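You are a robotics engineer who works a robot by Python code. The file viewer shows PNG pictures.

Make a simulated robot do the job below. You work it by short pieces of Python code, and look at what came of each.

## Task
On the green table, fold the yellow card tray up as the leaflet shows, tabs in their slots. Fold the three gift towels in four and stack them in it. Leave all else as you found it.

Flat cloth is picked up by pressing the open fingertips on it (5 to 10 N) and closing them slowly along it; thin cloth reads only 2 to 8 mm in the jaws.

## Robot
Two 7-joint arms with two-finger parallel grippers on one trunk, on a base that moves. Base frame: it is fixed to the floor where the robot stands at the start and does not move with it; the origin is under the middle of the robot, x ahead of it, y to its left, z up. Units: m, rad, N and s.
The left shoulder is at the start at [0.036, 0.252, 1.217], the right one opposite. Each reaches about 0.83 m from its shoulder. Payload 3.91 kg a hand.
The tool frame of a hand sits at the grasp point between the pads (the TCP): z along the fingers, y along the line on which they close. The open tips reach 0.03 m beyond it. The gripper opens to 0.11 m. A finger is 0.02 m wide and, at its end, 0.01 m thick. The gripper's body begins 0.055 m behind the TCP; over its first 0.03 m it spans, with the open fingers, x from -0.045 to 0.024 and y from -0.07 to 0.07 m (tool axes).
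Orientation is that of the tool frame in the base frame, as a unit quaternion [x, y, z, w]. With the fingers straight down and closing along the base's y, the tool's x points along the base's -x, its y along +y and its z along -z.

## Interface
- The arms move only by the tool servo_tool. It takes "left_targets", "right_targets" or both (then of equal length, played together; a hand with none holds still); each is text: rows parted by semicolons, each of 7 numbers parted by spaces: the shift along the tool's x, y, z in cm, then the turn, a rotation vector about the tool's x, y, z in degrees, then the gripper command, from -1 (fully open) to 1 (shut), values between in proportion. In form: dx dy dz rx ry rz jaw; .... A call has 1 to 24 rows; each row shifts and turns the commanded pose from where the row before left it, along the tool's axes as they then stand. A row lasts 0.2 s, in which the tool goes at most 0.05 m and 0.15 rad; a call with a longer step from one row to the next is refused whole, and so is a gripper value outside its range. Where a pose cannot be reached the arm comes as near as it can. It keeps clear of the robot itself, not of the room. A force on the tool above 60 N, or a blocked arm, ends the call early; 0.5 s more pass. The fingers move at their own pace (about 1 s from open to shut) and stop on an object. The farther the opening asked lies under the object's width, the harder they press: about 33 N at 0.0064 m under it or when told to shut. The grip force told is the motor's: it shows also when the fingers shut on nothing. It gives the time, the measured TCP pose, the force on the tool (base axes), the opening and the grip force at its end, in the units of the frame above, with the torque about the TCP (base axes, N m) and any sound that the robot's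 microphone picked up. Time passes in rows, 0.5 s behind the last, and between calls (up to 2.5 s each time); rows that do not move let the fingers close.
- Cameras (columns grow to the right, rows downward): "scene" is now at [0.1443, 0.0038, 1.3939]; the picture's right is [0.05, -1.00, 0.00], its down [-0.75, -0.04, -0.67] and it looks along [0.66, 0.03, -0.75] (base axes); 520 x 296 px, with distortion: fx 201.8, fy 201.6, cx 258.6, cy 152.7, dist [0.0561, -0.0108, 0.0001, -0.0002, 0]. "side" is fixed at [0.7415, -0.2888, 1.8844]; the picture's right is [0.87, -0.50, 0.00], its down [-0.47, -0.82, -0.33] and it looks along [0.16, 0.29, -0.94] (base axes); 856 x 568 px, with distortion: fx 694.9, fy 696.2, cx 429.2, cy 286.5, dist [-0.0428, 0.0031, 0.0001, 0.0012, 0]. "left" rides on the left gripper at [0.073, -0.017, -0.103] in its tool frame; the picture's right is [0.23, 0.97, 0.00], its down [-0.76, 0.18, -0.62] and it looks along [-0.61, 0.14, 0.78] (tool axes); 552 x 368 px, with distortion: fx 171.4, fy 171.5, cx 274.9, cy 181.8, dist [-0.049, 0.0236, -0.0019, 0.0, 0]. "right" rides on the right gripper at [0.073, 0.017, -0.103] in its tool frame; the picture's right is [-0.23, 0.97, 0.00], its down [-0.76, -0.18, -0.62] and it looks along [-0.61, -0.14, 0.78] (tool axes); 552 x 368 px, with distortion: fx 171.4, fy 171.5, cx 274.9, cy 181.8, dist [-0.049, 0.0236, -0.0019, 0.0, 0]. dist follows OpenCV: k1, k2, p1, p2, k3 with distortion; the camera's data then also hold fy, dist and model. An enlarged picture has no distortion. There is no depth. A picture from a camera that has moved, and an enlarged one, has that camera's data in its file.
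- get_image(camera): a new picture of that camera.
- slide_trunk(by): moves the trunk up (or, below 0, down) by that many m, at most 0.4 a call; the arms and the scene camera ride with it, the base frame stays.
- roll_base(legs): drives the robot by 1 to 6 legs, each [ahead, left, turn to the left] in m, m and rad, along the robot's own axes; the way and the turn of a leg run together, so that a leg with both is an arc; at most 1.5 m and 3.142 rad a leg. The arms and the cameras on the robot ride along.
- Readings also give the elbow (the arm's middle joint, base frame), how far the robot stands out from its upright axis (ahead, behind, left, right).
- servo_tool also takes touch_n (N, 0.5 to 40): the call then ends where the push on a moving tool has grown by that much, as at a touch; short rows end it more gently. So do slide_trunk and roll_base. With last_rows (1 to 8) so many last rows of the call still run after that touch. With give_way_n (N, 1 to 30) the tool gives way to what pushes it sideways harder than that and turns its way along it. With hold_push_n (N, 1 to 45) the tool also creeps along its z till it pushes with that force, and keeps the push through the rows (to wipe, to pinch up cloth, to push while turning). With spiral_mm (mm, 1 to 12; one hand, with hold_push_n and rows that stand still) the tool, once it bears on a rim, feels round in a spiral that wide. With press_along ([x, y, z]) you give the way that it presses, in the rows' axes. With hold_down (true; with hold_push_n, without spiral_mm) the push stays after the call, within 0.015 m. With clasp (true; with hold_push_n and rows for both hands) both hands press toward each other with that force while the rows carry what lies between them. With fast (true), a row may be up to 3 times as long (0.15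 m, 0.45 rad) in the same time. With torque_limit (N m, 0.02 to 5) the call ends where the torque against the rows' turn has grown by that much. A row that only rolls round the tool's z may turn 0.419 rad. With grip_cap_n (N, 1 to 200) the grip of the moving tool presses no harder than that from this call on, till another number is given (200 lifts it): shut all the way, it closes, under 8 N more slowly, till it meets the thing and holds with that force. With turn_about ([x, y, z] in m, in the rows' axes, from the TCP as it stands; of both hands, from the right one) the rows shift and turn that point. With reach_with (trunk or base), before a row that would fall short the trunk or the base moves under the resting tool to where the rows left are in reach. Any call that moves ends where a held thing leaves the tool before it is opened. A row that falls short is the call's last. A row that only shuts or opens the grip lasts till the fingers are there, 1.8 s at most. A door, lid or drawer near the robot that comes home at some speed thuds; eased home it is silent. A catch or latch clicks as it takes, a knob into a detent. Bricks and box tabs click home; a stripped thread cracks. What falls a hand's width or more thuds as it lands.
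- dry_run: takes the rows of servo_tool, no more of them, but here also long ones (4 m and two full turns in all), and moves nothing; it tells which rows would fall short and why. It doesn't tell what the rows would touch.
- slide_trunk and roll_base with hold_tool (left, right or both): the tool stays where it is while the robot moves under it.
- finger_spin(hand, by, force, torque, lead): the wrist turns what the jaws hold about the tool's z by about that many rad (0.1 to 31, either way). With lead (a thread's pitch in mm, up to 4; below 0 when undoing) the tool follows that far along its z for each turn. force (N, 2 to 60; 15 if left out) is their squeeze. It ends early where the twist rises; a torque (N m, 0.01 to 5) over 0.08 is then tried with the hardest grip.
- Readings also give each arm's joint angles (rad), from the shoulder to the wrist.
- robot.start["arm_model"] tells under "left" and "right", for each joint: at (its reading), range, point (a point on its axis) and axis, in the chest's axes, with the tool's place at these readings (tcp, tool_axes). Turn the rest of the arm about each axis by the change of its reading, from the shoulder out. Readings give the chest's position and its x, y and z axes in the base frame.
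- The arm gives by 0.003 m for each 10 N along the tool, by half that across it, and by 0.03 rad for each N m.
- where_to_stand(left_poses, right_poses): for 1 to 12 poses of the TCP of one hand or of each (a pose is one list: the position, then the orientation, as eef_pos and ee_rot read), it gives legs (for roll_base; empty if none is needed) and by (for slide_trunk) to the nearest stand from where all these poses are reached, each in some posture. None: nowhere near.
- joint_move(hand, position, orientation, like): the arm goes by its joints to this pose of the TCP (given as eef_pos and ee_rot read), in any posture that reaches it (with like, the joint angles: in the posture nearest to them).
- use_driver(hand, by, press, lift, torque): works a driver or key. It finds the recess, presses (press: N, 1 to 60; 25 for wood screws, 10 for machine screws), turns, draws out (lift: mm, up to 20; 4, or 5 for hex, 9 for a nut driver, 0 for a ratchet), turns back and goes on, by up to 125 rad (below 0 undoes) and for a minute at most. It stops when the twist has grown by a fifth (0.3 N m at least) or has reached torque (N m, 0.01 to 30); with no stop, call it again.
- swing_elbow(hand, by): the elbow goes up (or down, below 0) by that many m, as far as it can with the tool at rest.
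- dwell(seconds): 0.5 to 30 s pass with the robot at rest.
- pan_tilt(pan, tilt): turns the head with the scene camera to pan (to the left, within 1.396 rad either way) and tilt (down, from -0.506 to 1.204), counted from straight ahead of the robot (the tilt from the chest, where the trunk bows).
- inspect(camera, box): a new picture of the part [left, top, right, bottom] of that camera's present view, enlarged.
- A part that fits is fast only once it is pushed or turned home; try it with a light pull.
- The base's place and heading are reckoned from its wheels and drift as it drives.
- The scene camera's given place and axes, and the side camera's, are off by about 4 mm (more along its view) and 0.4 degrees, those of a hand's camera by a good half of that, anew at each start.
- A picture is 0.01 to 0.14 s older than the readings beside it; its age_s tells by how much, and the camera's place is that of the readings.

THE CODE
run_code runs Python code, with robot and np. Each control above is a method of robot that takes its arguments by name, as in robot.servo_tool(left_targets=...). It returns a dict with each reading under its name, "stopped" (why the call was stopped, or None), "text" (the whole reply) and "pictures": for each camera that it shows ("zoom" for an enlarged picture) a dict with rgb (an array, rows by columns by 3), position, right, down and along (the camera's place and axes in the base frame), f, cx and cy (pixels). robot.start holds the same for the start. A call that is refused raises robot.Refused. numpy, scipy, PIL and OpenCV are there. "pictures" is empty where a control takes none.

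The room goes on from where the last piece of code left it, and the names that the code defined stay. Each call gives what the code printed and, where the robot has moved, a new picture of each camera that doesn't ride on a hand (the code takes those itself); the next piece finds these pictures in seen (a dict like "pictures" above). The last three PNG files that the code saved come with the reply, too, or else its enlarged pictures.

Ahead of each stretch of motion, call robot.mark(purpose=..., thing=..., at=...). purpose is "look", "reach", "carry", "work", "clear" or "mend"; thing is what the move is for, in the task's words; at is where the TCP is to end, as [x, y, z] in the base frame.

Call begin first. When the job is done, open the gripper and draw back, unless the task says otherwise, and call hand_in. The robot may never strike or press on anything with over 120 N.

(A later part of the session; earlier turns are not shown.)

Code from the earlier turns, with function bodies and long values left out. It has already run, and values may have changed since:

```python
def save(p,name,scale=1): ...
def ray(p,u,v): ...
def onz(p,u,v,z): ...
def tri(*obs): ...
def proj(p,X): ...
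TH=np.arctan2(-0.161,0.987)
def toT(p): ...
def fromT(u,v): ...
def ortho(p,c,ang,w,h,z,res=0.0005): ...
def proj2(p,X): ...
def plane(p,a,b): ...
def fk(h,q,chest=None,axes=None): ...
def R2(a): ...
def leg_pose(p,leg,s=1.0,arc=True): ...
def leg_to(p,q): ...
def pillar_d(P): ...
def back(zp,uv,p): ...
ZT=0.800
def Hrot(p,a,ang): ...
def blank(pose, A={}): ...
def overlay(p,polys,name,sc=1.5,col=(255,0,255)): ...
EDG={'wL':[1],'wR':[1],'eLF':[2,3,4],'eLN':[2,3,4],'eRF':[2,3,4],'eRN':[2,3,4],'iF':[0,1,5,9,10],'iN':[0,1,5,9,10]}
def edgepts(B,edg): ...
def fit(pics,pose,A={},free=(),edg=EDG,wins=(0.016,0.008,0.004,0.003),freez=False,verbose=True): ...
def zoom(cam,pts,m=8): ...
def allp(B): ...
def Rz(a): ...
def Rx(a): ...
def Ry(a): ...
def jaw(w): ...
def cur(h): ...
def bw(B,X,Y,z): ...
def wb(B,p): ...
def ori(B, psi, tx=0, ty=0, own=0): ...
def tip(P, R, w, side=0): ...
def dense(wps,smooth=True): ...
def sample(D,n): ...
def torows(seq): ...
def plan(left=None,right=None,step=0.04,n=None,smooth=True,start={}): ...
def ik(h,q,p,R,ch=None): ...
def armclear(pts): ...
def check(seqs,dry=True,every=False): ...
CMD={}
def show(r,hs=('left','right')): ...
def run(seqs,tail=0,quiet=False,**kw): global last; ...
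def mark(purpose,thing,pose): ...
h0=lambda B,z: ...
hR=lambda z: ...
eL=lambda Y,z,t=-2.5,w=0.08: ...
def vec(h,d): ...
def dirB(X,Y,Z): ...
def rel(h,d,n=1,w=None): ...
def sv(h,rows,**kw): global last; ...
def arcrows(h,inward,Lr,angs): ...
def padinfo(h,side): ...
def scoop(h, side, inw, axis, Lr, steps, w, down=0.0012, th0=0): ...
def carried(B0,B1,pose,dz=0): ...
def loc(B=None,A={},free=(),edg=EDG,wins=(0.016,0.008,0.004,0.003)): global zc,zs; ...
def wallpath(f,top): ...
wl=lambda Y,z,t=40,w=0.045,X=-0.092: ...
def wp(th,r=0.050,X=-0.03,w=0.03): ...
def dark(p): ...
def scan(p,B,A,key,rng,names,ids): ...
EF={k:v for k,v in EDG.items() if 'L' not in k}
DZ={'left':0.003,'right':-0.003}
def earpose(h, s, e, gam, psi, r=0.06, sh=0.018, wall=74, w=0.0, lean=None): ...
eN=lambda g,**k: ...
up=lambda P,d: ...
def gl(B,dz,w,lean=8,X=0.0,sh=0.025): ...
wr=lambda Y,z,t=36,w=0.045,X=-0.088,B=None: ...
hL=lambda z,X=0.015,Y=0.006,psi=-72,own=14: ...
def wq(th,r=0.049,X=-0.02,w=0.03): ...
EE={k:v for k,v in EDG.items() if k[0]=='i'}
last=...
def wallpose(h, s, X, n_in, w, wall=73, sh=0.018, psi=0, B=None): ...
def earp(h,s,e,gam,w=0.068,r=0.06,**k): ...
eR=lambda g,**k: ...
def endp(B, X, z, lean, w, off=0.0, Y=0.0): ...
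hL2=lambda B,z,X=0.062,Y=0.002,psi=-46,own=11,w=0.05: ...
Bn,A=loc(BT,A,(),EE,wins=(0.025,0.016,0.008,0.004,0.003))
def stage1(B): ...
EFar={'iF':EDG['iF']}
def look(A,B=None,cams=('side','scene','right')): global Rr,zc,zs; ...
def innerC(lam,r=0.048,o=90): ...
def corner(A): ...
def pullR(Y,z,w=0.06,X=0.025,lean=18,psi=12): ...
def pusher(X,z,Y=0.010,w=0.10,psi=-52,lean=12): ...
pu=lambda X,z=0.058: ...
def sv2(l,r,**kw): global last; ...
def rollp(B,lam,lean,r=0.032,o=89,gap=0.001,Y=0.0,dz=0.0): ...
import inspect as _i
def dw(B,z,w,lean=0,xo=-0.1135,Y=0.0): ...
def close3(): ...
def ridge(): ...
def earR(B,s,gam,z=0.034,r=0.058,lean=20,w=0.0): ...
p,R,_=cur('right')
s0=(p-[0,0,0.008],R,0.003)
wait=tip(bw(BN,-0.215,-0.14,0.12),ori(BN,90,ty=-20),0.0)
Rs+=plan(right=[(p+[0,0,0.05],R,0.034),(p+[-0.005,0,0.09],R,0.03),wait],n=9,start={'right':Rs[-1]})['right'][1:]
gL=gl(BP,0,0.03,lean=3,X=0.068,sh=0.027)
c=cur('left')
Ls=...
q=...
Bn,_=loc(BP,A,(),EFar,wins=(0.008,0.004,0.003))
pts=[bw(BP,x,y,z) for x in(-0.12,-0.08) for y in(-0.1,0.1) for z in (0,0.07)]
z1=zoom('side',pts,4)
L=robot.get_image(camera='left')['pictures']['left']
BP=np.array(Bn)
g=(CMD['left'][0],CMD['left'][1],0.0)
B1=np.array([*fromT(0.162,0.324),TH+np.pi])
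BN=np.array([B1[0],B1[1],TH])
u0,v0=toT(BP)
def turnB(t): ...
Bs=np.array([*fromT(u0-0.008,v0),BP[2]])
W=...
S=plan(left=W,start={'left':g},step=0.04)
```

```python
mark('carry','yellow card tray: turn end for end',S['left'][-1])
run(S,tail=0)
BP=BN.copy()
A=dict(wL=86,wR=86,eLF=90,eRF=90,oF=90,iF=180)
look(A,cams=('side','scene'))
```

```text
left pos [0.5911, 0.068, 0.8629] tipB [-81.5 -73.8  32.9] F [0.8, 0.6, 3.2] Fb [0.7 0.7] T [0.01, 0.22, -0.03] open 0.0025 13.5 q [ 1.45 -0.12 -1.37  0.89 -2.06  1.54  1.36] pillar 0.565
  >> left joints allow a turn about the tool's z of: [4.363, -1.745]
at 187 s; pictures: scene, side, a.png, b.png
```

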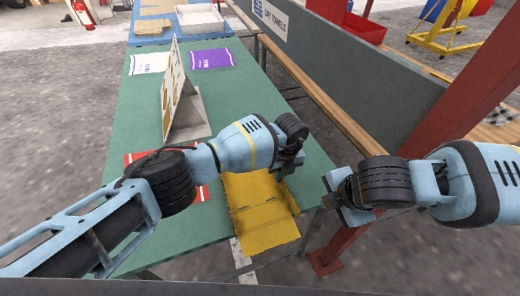

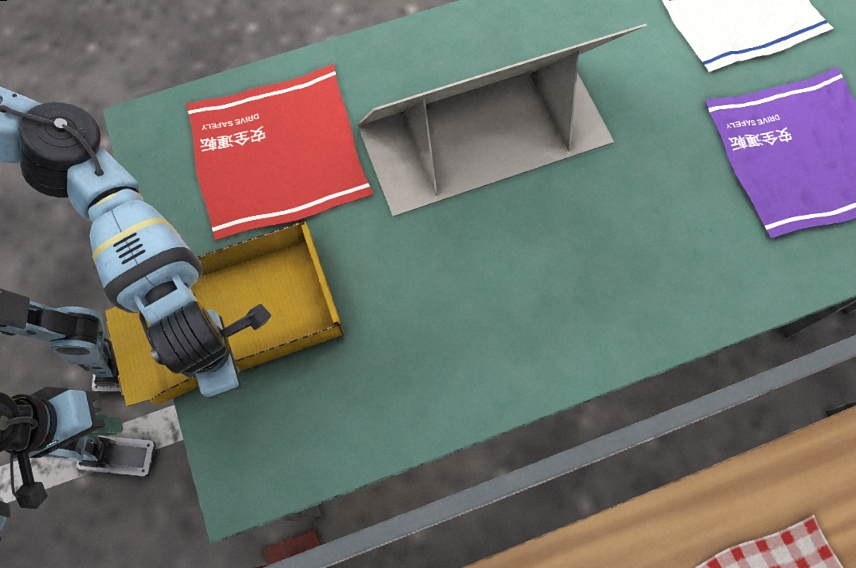

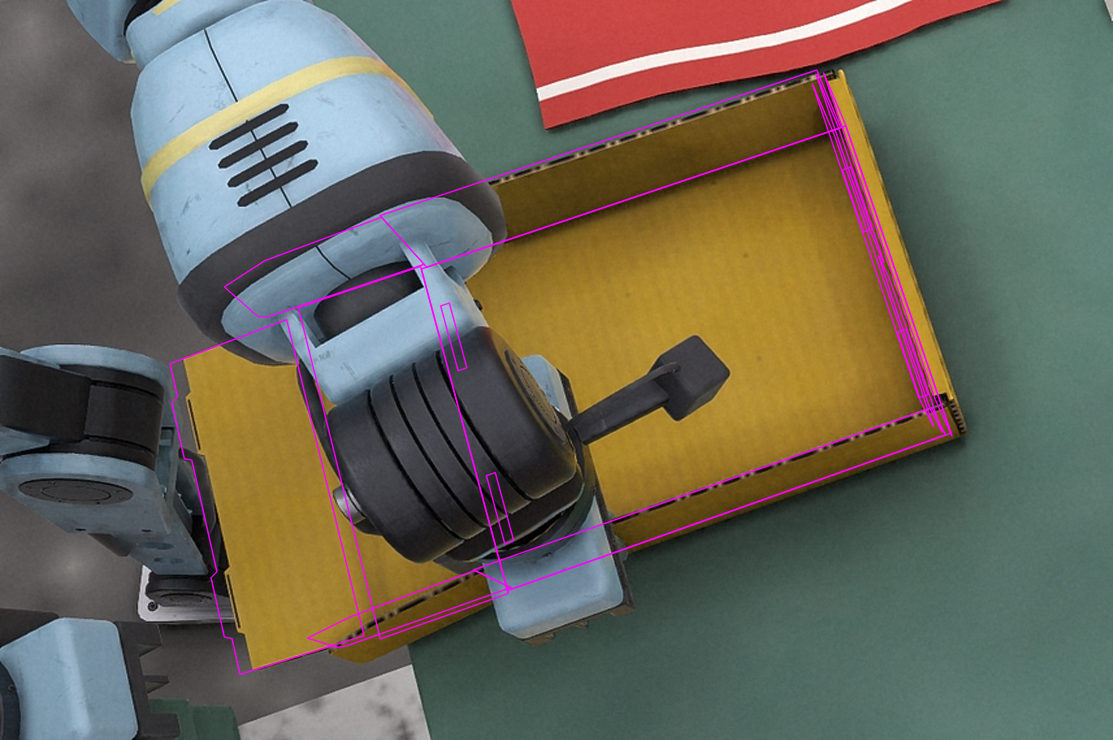

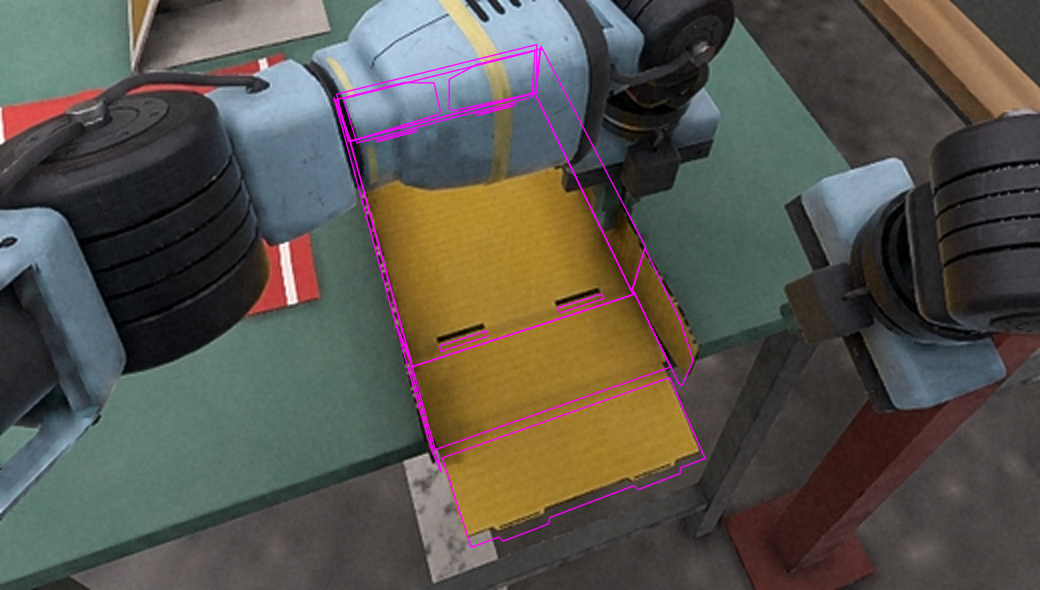

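```python
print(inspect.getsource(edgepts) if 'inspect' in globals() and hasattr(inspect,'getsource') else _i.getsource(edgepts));print(EDG,EF,EE,EFar)
def segd(a,b,c,d):
    P=np.linspace(a,b,10)[:,None];Q=np.linspace(c,d,10)[None];return np.linalg.norm(P-Q,axis=2).min()
def chain(h,q,pose):
    q,e,pts=ik(h,q,pose[0],pose[1]);return q,e,[pts[1],pts[3],pts[5],pose[0]-pose[1][:,2]*0.07]
def armarm(cl,cr): return min(segd(cl[i],cl[i+1],cr[j],cr[j+1]) for i in range(3) for j in range(3))
BP=np.array([*(BN[:2]+R2(TH)@[0.007,-0.001]),TH])
def hold(B,z,X=0.064,Y=0.0,lean=5,w=0.08): return tip(bw(B,X,Y,z),ori(B,180,ty=-lean),w)
q=last['left_joint angles']
for lean in (0,3,5,8):
    ql,e,cl=chain('left',q,hold(BP,0.005,lean=lean));print(lean,'%.4f'%e,ql.round(2),[np.r_[toT(x),x[2]].round(2) for x in cl],np.linalg.norm(cl[2]-cl[0]))
ql,e,cl=chain('left',q,hold(BP,0.005,lean=5))
for lean in (20,30):
  qr=last['right_joint angles']
  for s,gam in ((-1,-18),(-1,90),(-1,156),(1,-18),(1,40),(1,90),(1,130),(1,156)):
    qr,e,cr=chain('right',qr,earR(BP,s,gam,lean=lean));print(lean,s,gam,'%.4f'%e,qr.round(2),'armarm %.3f'%armarm(cl,cr),'pillar %.3f'%min(pillar_d(x) for x in np.linspace(cr[1],cr[2],8)),np.r_[toT(cr[2]),cr[2][2]].round(2))
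```

```text
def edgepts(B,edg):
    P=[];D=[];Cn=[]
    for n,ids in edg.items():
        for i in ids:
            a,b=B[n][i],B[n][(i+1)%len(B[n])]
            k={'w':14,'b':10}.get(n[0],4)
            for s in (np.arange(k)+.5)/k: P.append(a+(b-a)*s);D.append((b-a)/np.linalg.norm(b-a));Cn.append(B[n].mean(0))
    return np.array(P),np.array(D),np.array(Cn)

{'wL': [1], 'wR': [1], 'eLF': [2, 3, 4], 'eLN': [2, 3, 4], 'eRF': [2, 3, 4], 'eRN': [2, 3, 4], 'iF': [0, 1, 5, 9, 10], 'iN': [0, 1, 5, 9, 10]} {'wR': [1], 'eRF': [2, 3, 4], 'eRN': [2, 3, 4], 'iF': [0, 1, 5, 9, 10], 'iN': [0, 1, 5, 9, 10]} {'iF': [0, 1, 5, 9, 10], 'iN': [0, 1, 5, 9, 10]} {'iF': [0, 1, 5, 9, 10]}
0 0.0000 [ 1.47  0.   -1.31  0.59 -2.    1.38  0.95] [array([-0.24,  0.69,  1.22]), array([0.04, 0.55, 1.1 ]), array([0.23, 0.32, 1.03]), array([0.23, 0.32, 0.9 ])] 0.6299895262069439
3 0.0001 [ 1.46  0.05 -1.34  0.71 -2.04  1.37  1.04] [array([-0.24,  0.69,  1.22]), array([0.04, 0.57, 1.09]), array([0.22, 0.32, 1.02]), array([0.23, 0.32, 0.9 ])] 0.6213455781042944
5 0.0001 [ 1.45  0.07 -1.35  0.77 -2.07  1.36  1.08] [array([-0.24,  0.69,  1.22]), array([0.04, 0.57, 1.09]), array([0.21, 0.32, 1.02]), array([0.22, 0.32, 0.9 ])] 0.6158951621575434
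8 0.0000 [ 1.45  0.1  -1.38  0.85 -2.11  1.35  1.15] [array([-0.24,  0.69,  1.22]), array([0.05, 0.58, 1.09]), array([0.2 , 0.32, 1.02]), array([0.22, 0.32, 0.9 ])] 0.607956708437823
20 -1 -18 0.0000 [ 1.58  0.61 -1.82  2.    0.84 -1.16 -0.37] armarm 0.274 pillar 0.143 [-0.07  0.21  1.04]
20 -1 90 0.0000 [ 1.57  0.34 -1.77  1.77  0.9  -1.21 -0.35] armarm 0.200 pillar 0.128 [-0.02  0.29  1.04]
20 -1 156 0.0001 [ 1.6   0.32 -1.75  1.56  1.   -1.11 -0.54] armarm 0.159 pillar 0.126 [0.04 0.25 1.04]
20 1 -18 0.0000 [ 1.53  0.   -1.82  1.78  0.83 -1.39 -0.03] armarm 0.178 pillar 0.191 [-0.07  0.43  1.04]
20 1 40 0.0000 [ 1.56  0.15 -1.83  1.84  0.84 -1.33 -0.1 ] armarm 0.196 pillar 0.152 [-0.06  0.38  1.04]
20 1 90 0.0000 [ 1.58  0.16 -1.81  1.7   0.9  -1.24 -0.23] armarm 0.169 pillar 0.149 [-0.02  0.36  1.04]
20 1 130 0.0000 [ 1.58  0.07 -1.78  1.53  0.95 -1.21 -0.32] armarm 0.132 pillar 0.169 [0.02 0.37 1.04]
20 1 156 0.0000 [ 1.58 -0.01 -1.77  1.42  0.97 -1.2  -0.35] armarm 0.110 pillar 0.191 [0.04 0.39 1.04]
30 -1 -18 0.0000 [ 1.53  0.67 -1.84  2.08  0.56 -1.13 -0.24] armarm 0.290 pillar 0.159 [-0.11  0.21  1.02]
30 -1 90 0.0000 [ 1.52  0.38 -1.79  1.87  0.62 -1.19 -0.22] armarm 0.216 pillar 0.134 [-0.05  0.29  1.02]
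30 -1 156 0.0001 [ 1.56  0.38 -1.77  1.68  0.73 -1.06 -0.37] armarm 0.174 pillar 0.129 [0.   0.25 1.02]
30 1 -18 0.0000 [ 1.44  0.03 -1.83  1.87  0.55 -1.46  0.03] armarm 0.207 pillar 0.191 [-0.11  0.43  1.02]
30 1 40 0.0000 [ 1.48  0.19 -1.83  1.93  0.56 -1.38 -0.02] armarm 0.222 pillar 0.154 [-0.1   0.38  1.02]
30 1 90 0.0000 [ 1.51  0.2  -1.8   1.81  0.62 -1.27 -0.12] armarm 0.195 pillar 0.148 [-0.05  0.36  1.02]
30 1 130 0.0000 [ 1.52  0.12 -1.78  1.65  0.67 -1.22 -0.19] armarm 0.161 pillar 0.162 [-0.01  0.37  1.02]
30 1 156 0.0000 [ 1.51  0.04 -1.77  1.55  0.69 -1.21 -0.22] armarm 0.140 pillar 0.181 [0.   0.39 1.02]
at 187 s; pictures: none, as the robot has not moved
```

```python
p,R,_=CMD['left']
Ls=[CMD['left'],(p,R,0.018),(p+[0,0,0.001],R,0.028),(p+[0,0,0.012],R,0.03)]
h0=hold(BP,0.011)
Ls+=plan(left=[(p+[0,0,0.05],R,0.032),hold(BP,0.092,X=-0.02,Y=-0.05,lean=2,w=0.05),hold(BP,0.07,X=0.045,Y=-0.008,lean=4,w=0.075),hold(BP,0.035,X=0.062),h0],start={'left':Ls[-1]},step=0.033)['left'][1:]
S={'left':Ls};check(S)
mark('reach','yellow card tray: floor, to hold it down',h0)
run(S,grip_cap_n=200)
mark('work','yellow card tray: hold the floor down',hold(BP,0.005))
r=sv('left',rel('left',[0,0,0],5),hold_push_n=24,hold_down=True)
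ENear={'iN':[0,1,5,9,10]}
look(A,cams=('side','scene'))
```

```text
left rows 11 ikerr 0.0001 pillar 0.288 q [ 1.46  0.08 -1.34  0.79 -2.08  1.38  1.09] elbow [0.05 0.58] 1.09 ext 0.614
every row is in reach
left pos [0.7346, 0.1372, 0.8402] tipB [65.5  0.4 10.3] F [-0.2, 0.0, -0.2] Fb [-0.2 -0. ] T [0.0, -0.02, 0.0] open 0.0794 0.1 q [ 1.46  0.07 -1.35  0.77 -2.06  1.37  1.07] pillar 0.623
  >> left joints allow a turn about the tool's z of: [4.014, -2.094]
left pos [0.735, 0.1366, 0.8331] tipB [66.  -0.3  3.2] F [-4.0, 6.0, 26.3] Fb [-4.9  5.3] T [0.12, 0.34, 0.0] open 0.0793 0.0 q [ 1.46  0.04 -1.35  0.7  -2.06  1.34  1.04] pillar 0.614
  >> left_mean force: [-1.95, 3.06, 12.8]
  >> right_mean force: [-0.2, 0.0, -0.13]
  >> left joints allow a turn about the tool's z of: [4.014, -2.094]
at 191 s; pictures: scene, side, a.png, b.png
```

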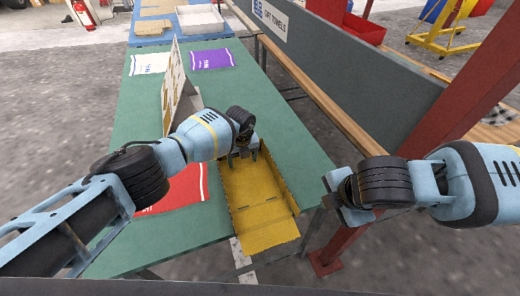

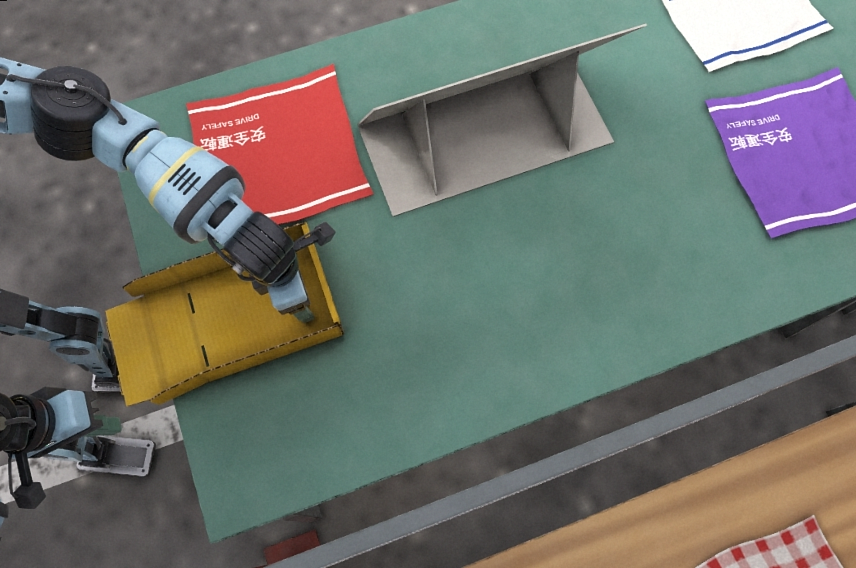

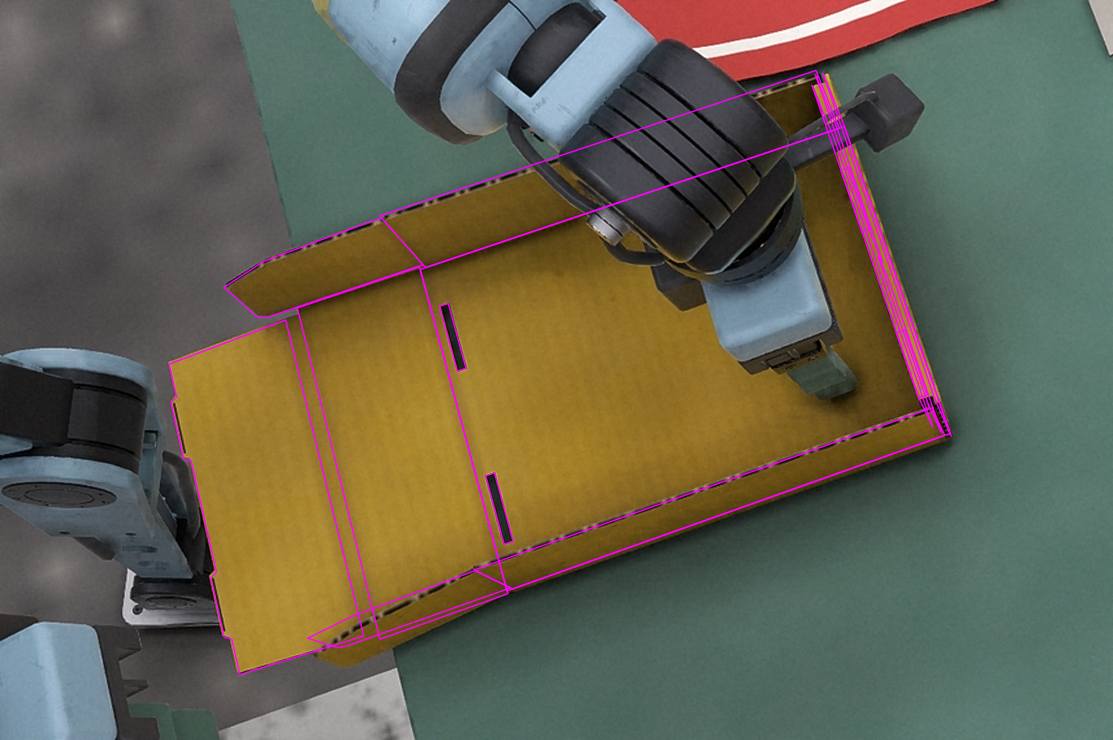

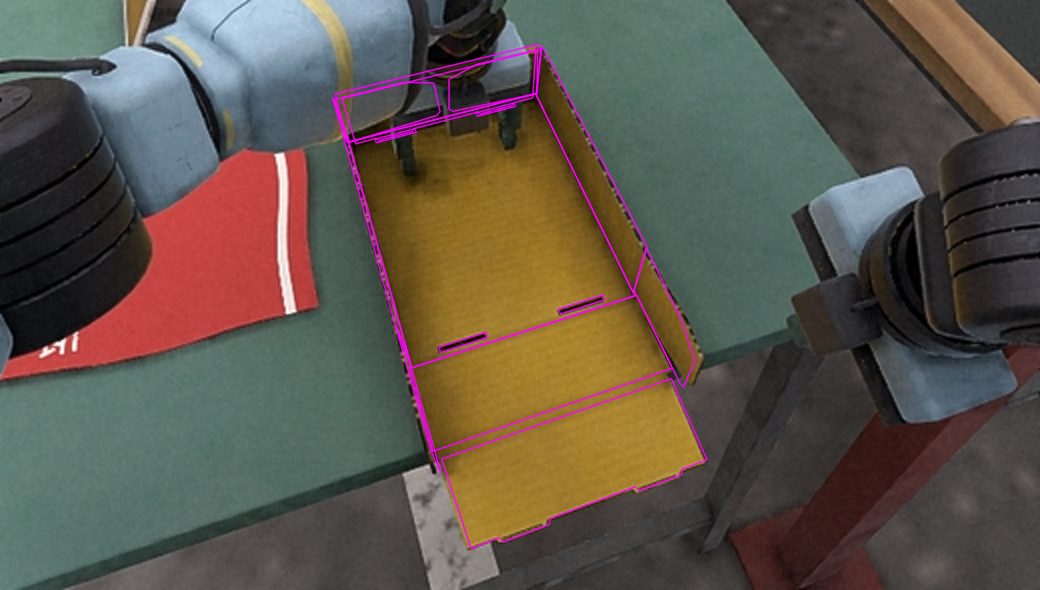

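```python
def eR(s,gam,z=0.034,r=0.056,lean=30,tx=0):
    g=np.radians(gam);return tip(bw(BP,-0.1097-r*np.cos(g),s*(0.0888+0.0025-r*np.sin(g)),z+DZ['right']),ori(BP,90,tx=tx,ty=-lean),0.0)
app=plan(right=[eR(-1,-30,0.075,0.075,27),eR(-1,-28,0.04,0.06)],start={'right':CMD['right']},step=0.035)['right']
arc=[eR(-1,g) for g in (-15,5,25,45,65,85,105,122,138,149,155)]
S={'right':app+arc};check(S)
mark('work','yellow card tray: fold the right ear in',arc[-1])
run(S,tail=1);show(last,['left'])
A['eRN']=167;corner(A)
```

```text
right rows 14 ikerr 0.0001 pillar 0.134 q [ 1.54  0.38 -1.75  1.68  0.73 -1.06 -0.39] elbow [-0.18  0.02] 1.11 ext 0.472
every row is in reach
right pos [0.5869, 0.0932, 0.8519] tipB [-60.6 -67.   25.9] F [-0.5, 0.7, 0.0] Fb [-0.6  0.6] T [-0.03, -0.04, 0.02] open 0.0 25.1 q [ 1.52  0.38 -1.76  1.68  0.71 -1.06 -0.38] pillar 0.132
  >> right joints allow a turn about the tool's z of: [4.538, -3.316]
left pos [0.7352, 0.1362, 0.8331] tipB [66.3 -0.7  3.2] F [-2.3, 4.6, 23.4] Fb [-3.   4.2] T [0.1, 0.29, -0.03] open 0.0793 0.1 q [ 1.45  0.04 -1.35  0.7  -2.06  1.34  1.04] pillar 0.614
  >> right joints allow a turn about the tool's z of: [4.538, -3.316]
at 195 s; pictures: scene, side, a.png, b.png, c.png
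```

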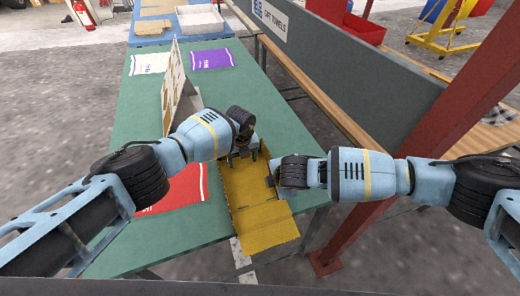

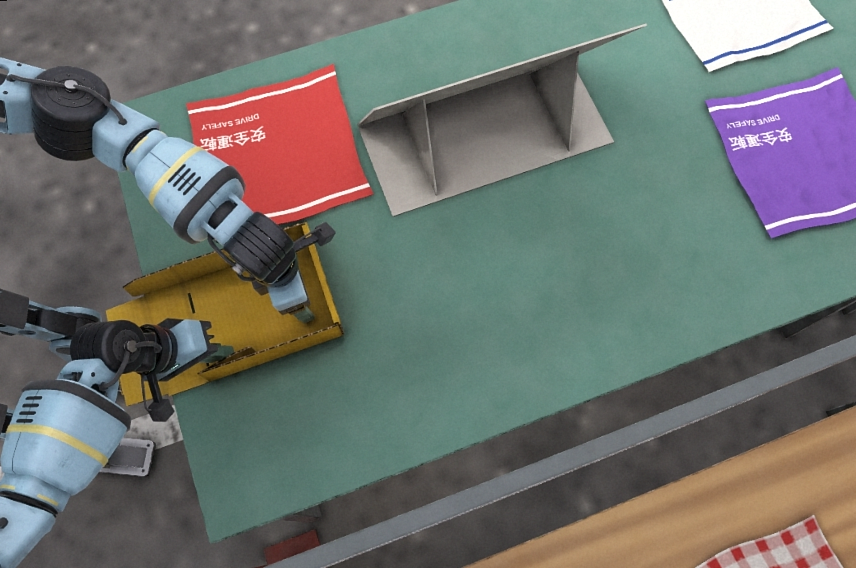

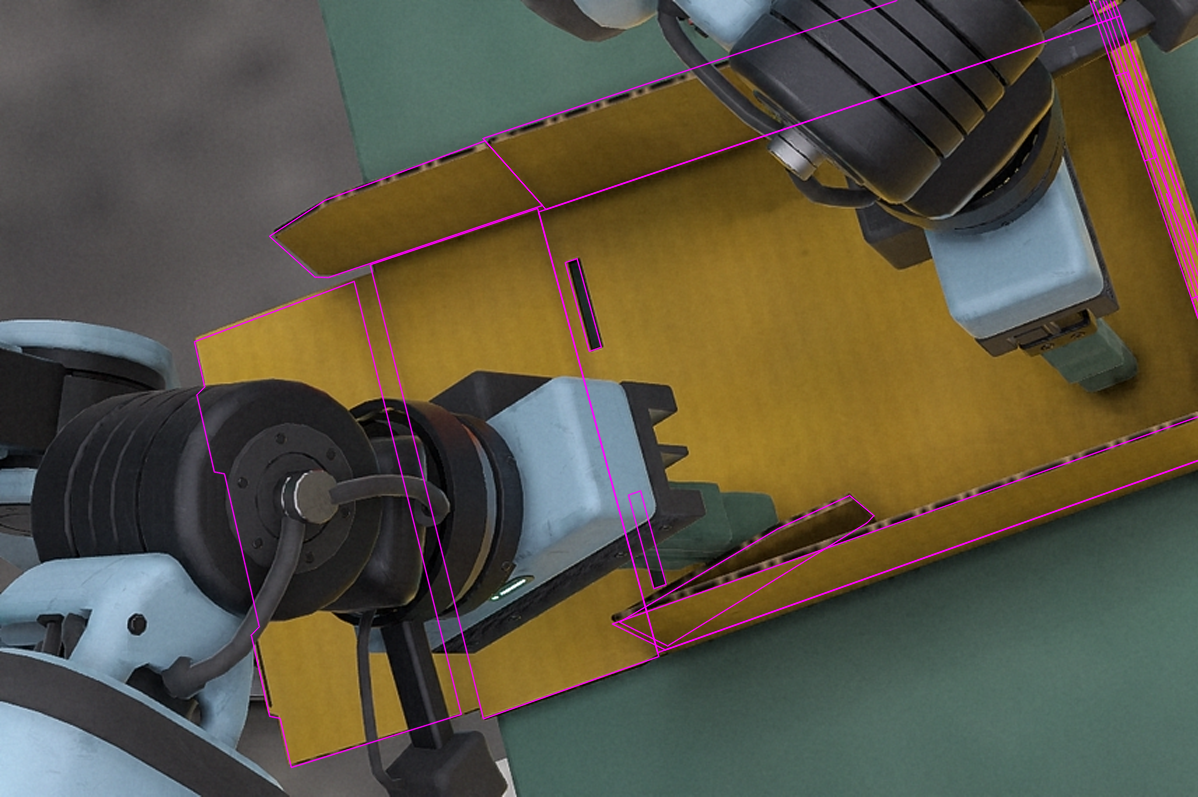

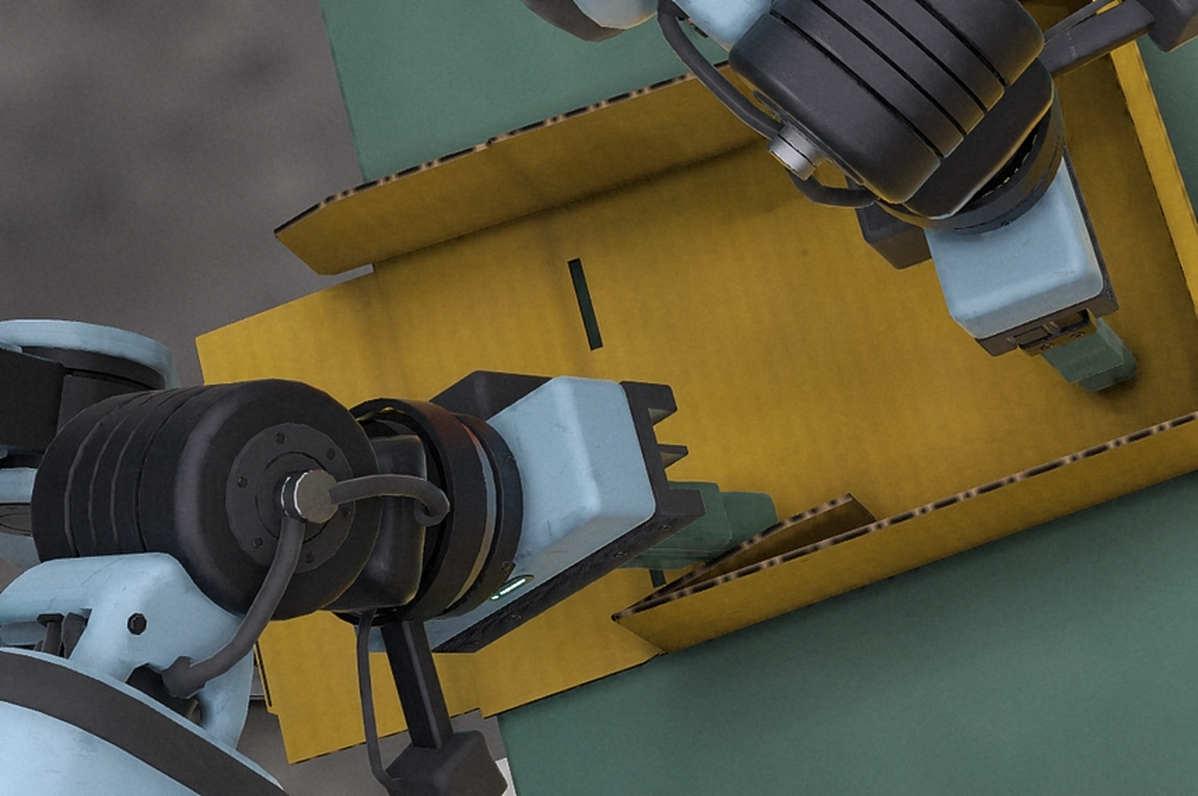

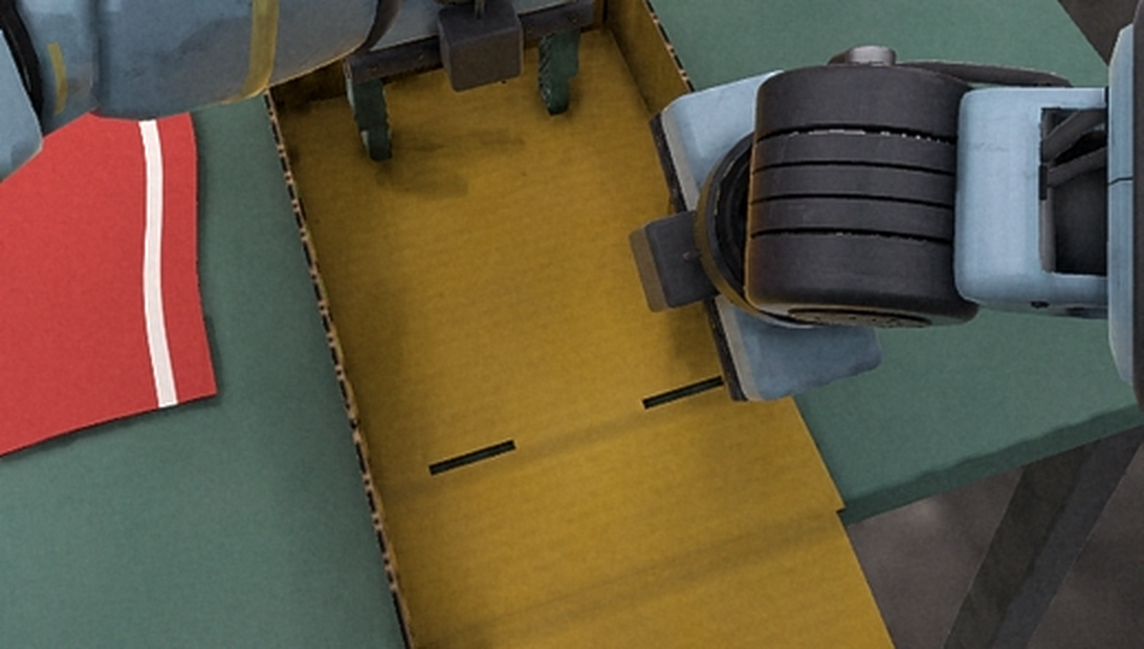

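```python
tp=lambda X,Y,z,lean=30,w=0.0:tip(bw(BP,X,Y,z+DZ['right']),ori(BP,90,ty=-lean),w)
app=plan(right=[eR(-1,135,0.045),eR(-1,108,0.07),tp(-0.125,0.015,0.088),tp(-0.152,0.08,0.088),eR(1,-24,0.072,0.06),eR(1,-22,0.038)],step=0.036)['right']
arc=[eR(1,g,tx=8*np.clip((g-60)/80,0,1)) for g in (-10,8,27,46,65,85,105,122,138,149,155)]
S={'right':app+arc};check(S)
mark('work','yellow card tray: fold the left ear in',arc[-1])
run(S,tail=1);show(last,['left'])
A['eRN']=84;A['eLN']=167;corner(A)
```

```text
right rows 19 ikerr 0.0002 pillar 0.130 q [ 1.49  0.12 -1.74  1.59  0.7  -1.08 -0.21] elbow [-0.15  0.1 ] 1.09 ext 0.492
every row is in reach
right pos [0.6094, 0.2224, 0.8562] tipB [-59.2  67.8  30.5] F [-0.4, -0.4, -0.2] Fb [-0.3 -0.5] T [-0.03, -0.02, 0.01] open 0.0 26.0 q [ 1.49  0.12 -1.75  1.58  0.71 -1.08 -0.2 ] pillar 0.165
  >> right joints allow a turn about the tool's z of: [3.491, -1.745]
left pos [0.7352, 0.1361, 0.8331] tipB [66.3 -0.8  3.2] F [-3.1, 5.4, 24.9] Fb [-3.9  4.8] T [0.14, 0.33, -0.04] open 0.0793 0.0 q [ 1.45  0.04 -1.35  0.7  -2.06  1.34  1.04] pillar 0.614
  >> right joints allow a turn about the tool's z of: [3.491, -1.745]
at 199 s; pictures: scene, side, a.png, b.png, c.png
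```

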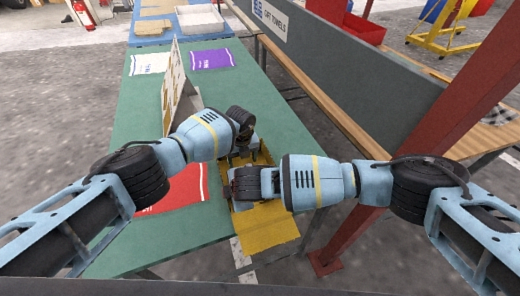

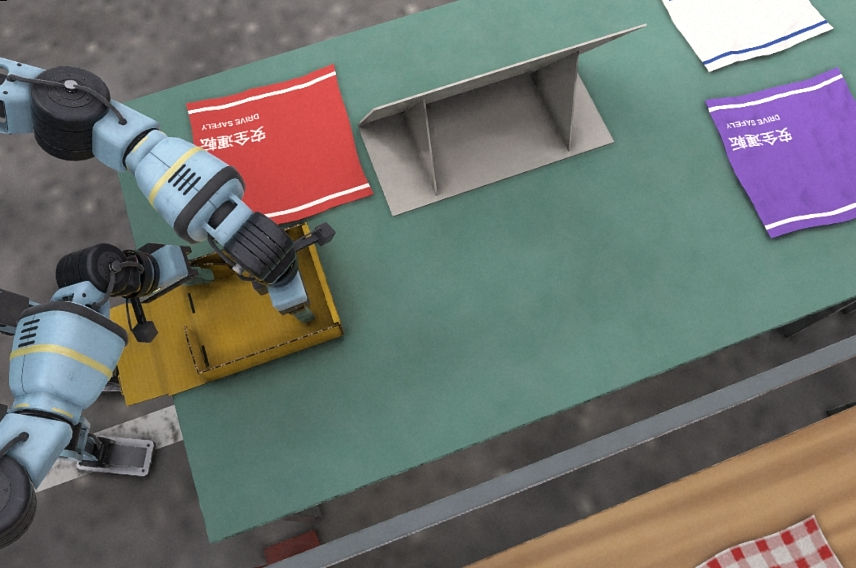

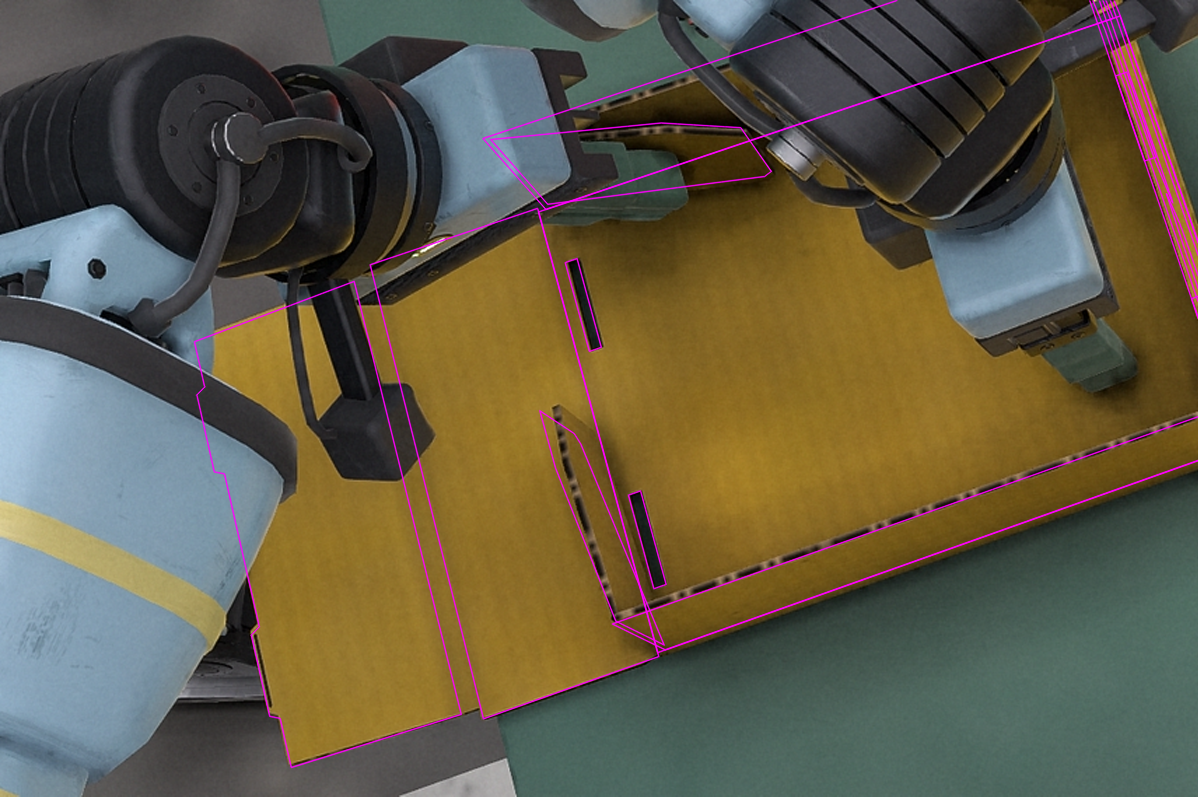

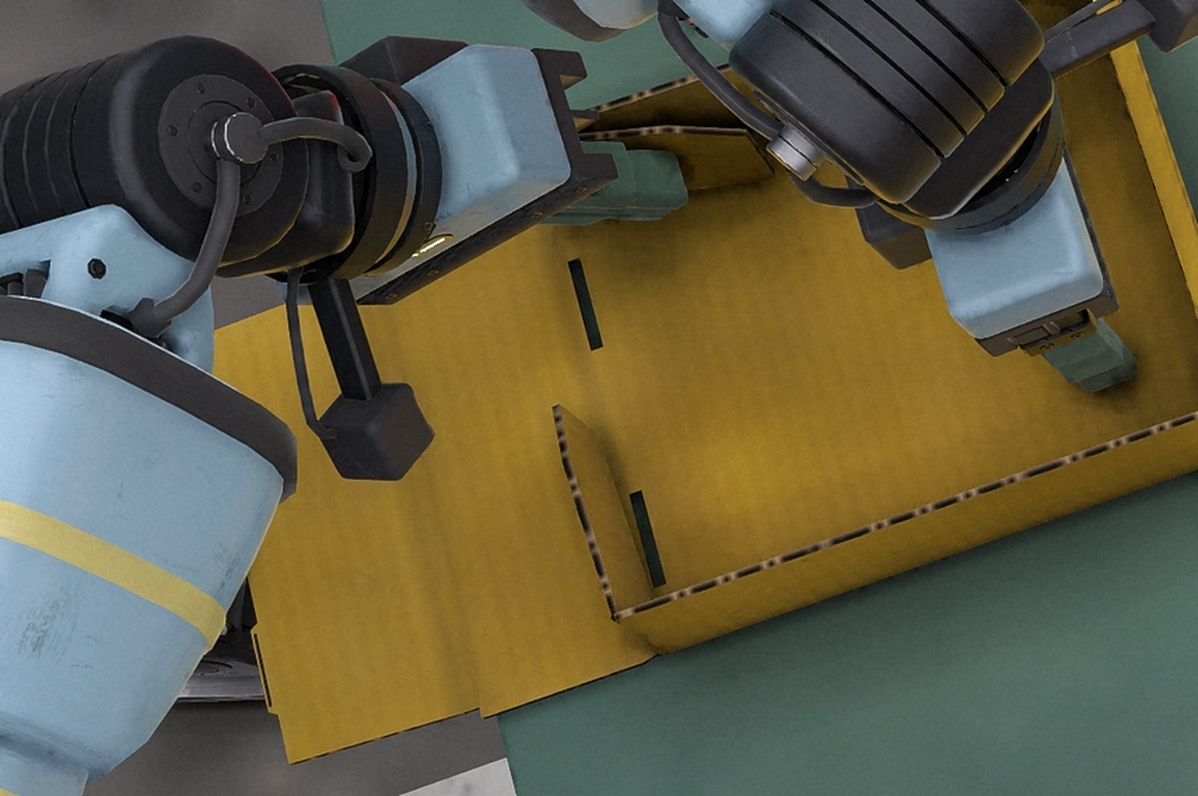

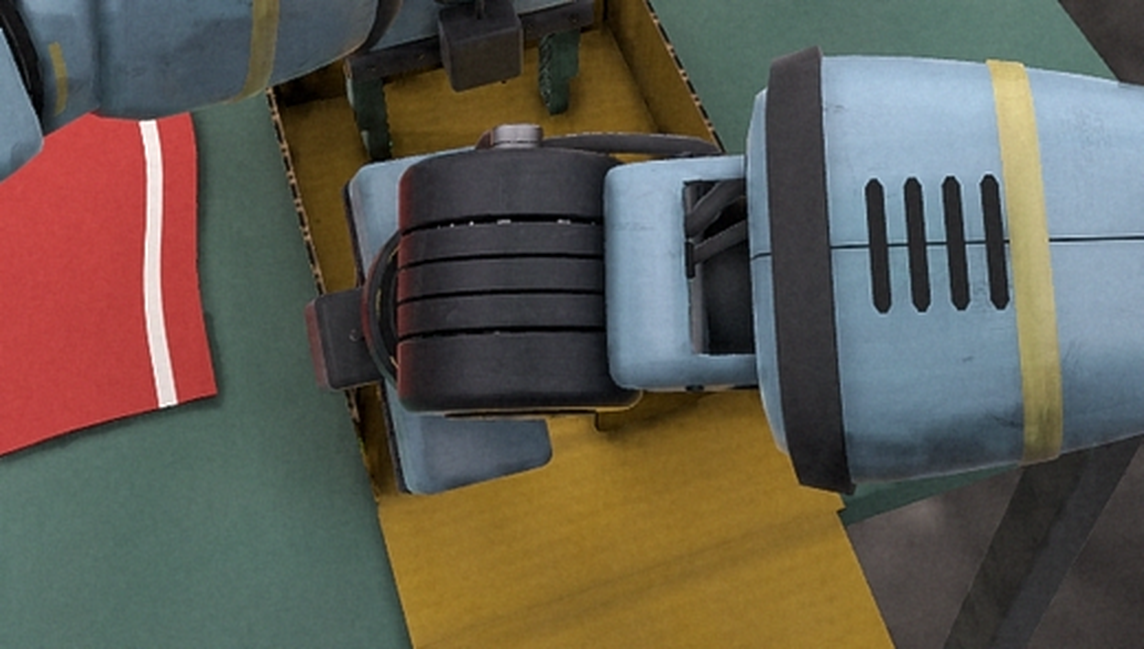

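```python
Wa=[eR(1,135,0.046,tx=6),eR(1,108,0.072,tx=3),tp(-0.15,0.025,0.088,32,0.02),endp(BP,-0.22,0.075,35,0.05,0.01,0.005),endp(BP,-0.258,0.03,35,0.06,0.01),endp(BP,-0.256,-0.006,35,0.06,0.01),endp(BP,-0.246,-0.013,35,0.06,0.01)]
app=plan(right=Wa,step=0.036)['right']
sc=plan(right=stage1(BP),start={'right':app[-1]},step=0.022)['right']
S1={'right':app};S2={'right':sc};check({'right':app+sc[1:]});print(len(app),len(sc))
```

```text
right rows 20 ikerr 0.0000 pillar 0.126 q [ 1.62  0.35 -1.83  2.09  0.58 -1.34 -0.02] elbow [-0.17  0.03] 1.13 ext 0.375
every row is in reach
11 11
at 199 s; pictures: scene, side
```

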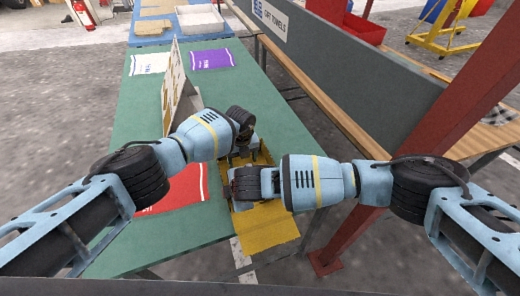

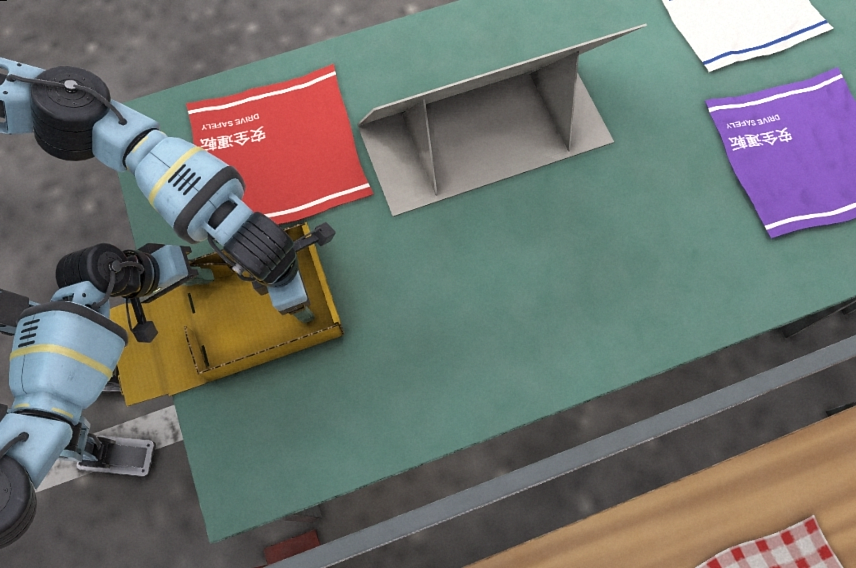

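```python
app=plan(right=Wa,step=0.029)['right']
mark('reach','yellow card tray: under the second end flap',app[-1])
run({'right':app},grip_cap_n=200);padinfo('right',-1)
A['eLN']=86;A['eRN']=87
look(A,cams=('side','right'))
```

```text
right pos [0.3804, 0.1948, 0.7859] tipB [-278.5    0.2  -38.6] F [-0.2, -0.1, -0.3] Fb [-0.2 -0.1] T [0.0, -0.03, 0.04] open 0.0586 0.1 q [ 1.32  0.4  -2.14  2.18  0.06 -1.42  0.23] pillar 0.169
  >> right joints allow a turn about the tool's z of: [4.014, -3.665]
pad [-254.6    0.3  -21.8] finger dir deg X,Y [35.09  0.18]
at 202 s; pictures: scene, side, a.png, r.png
```

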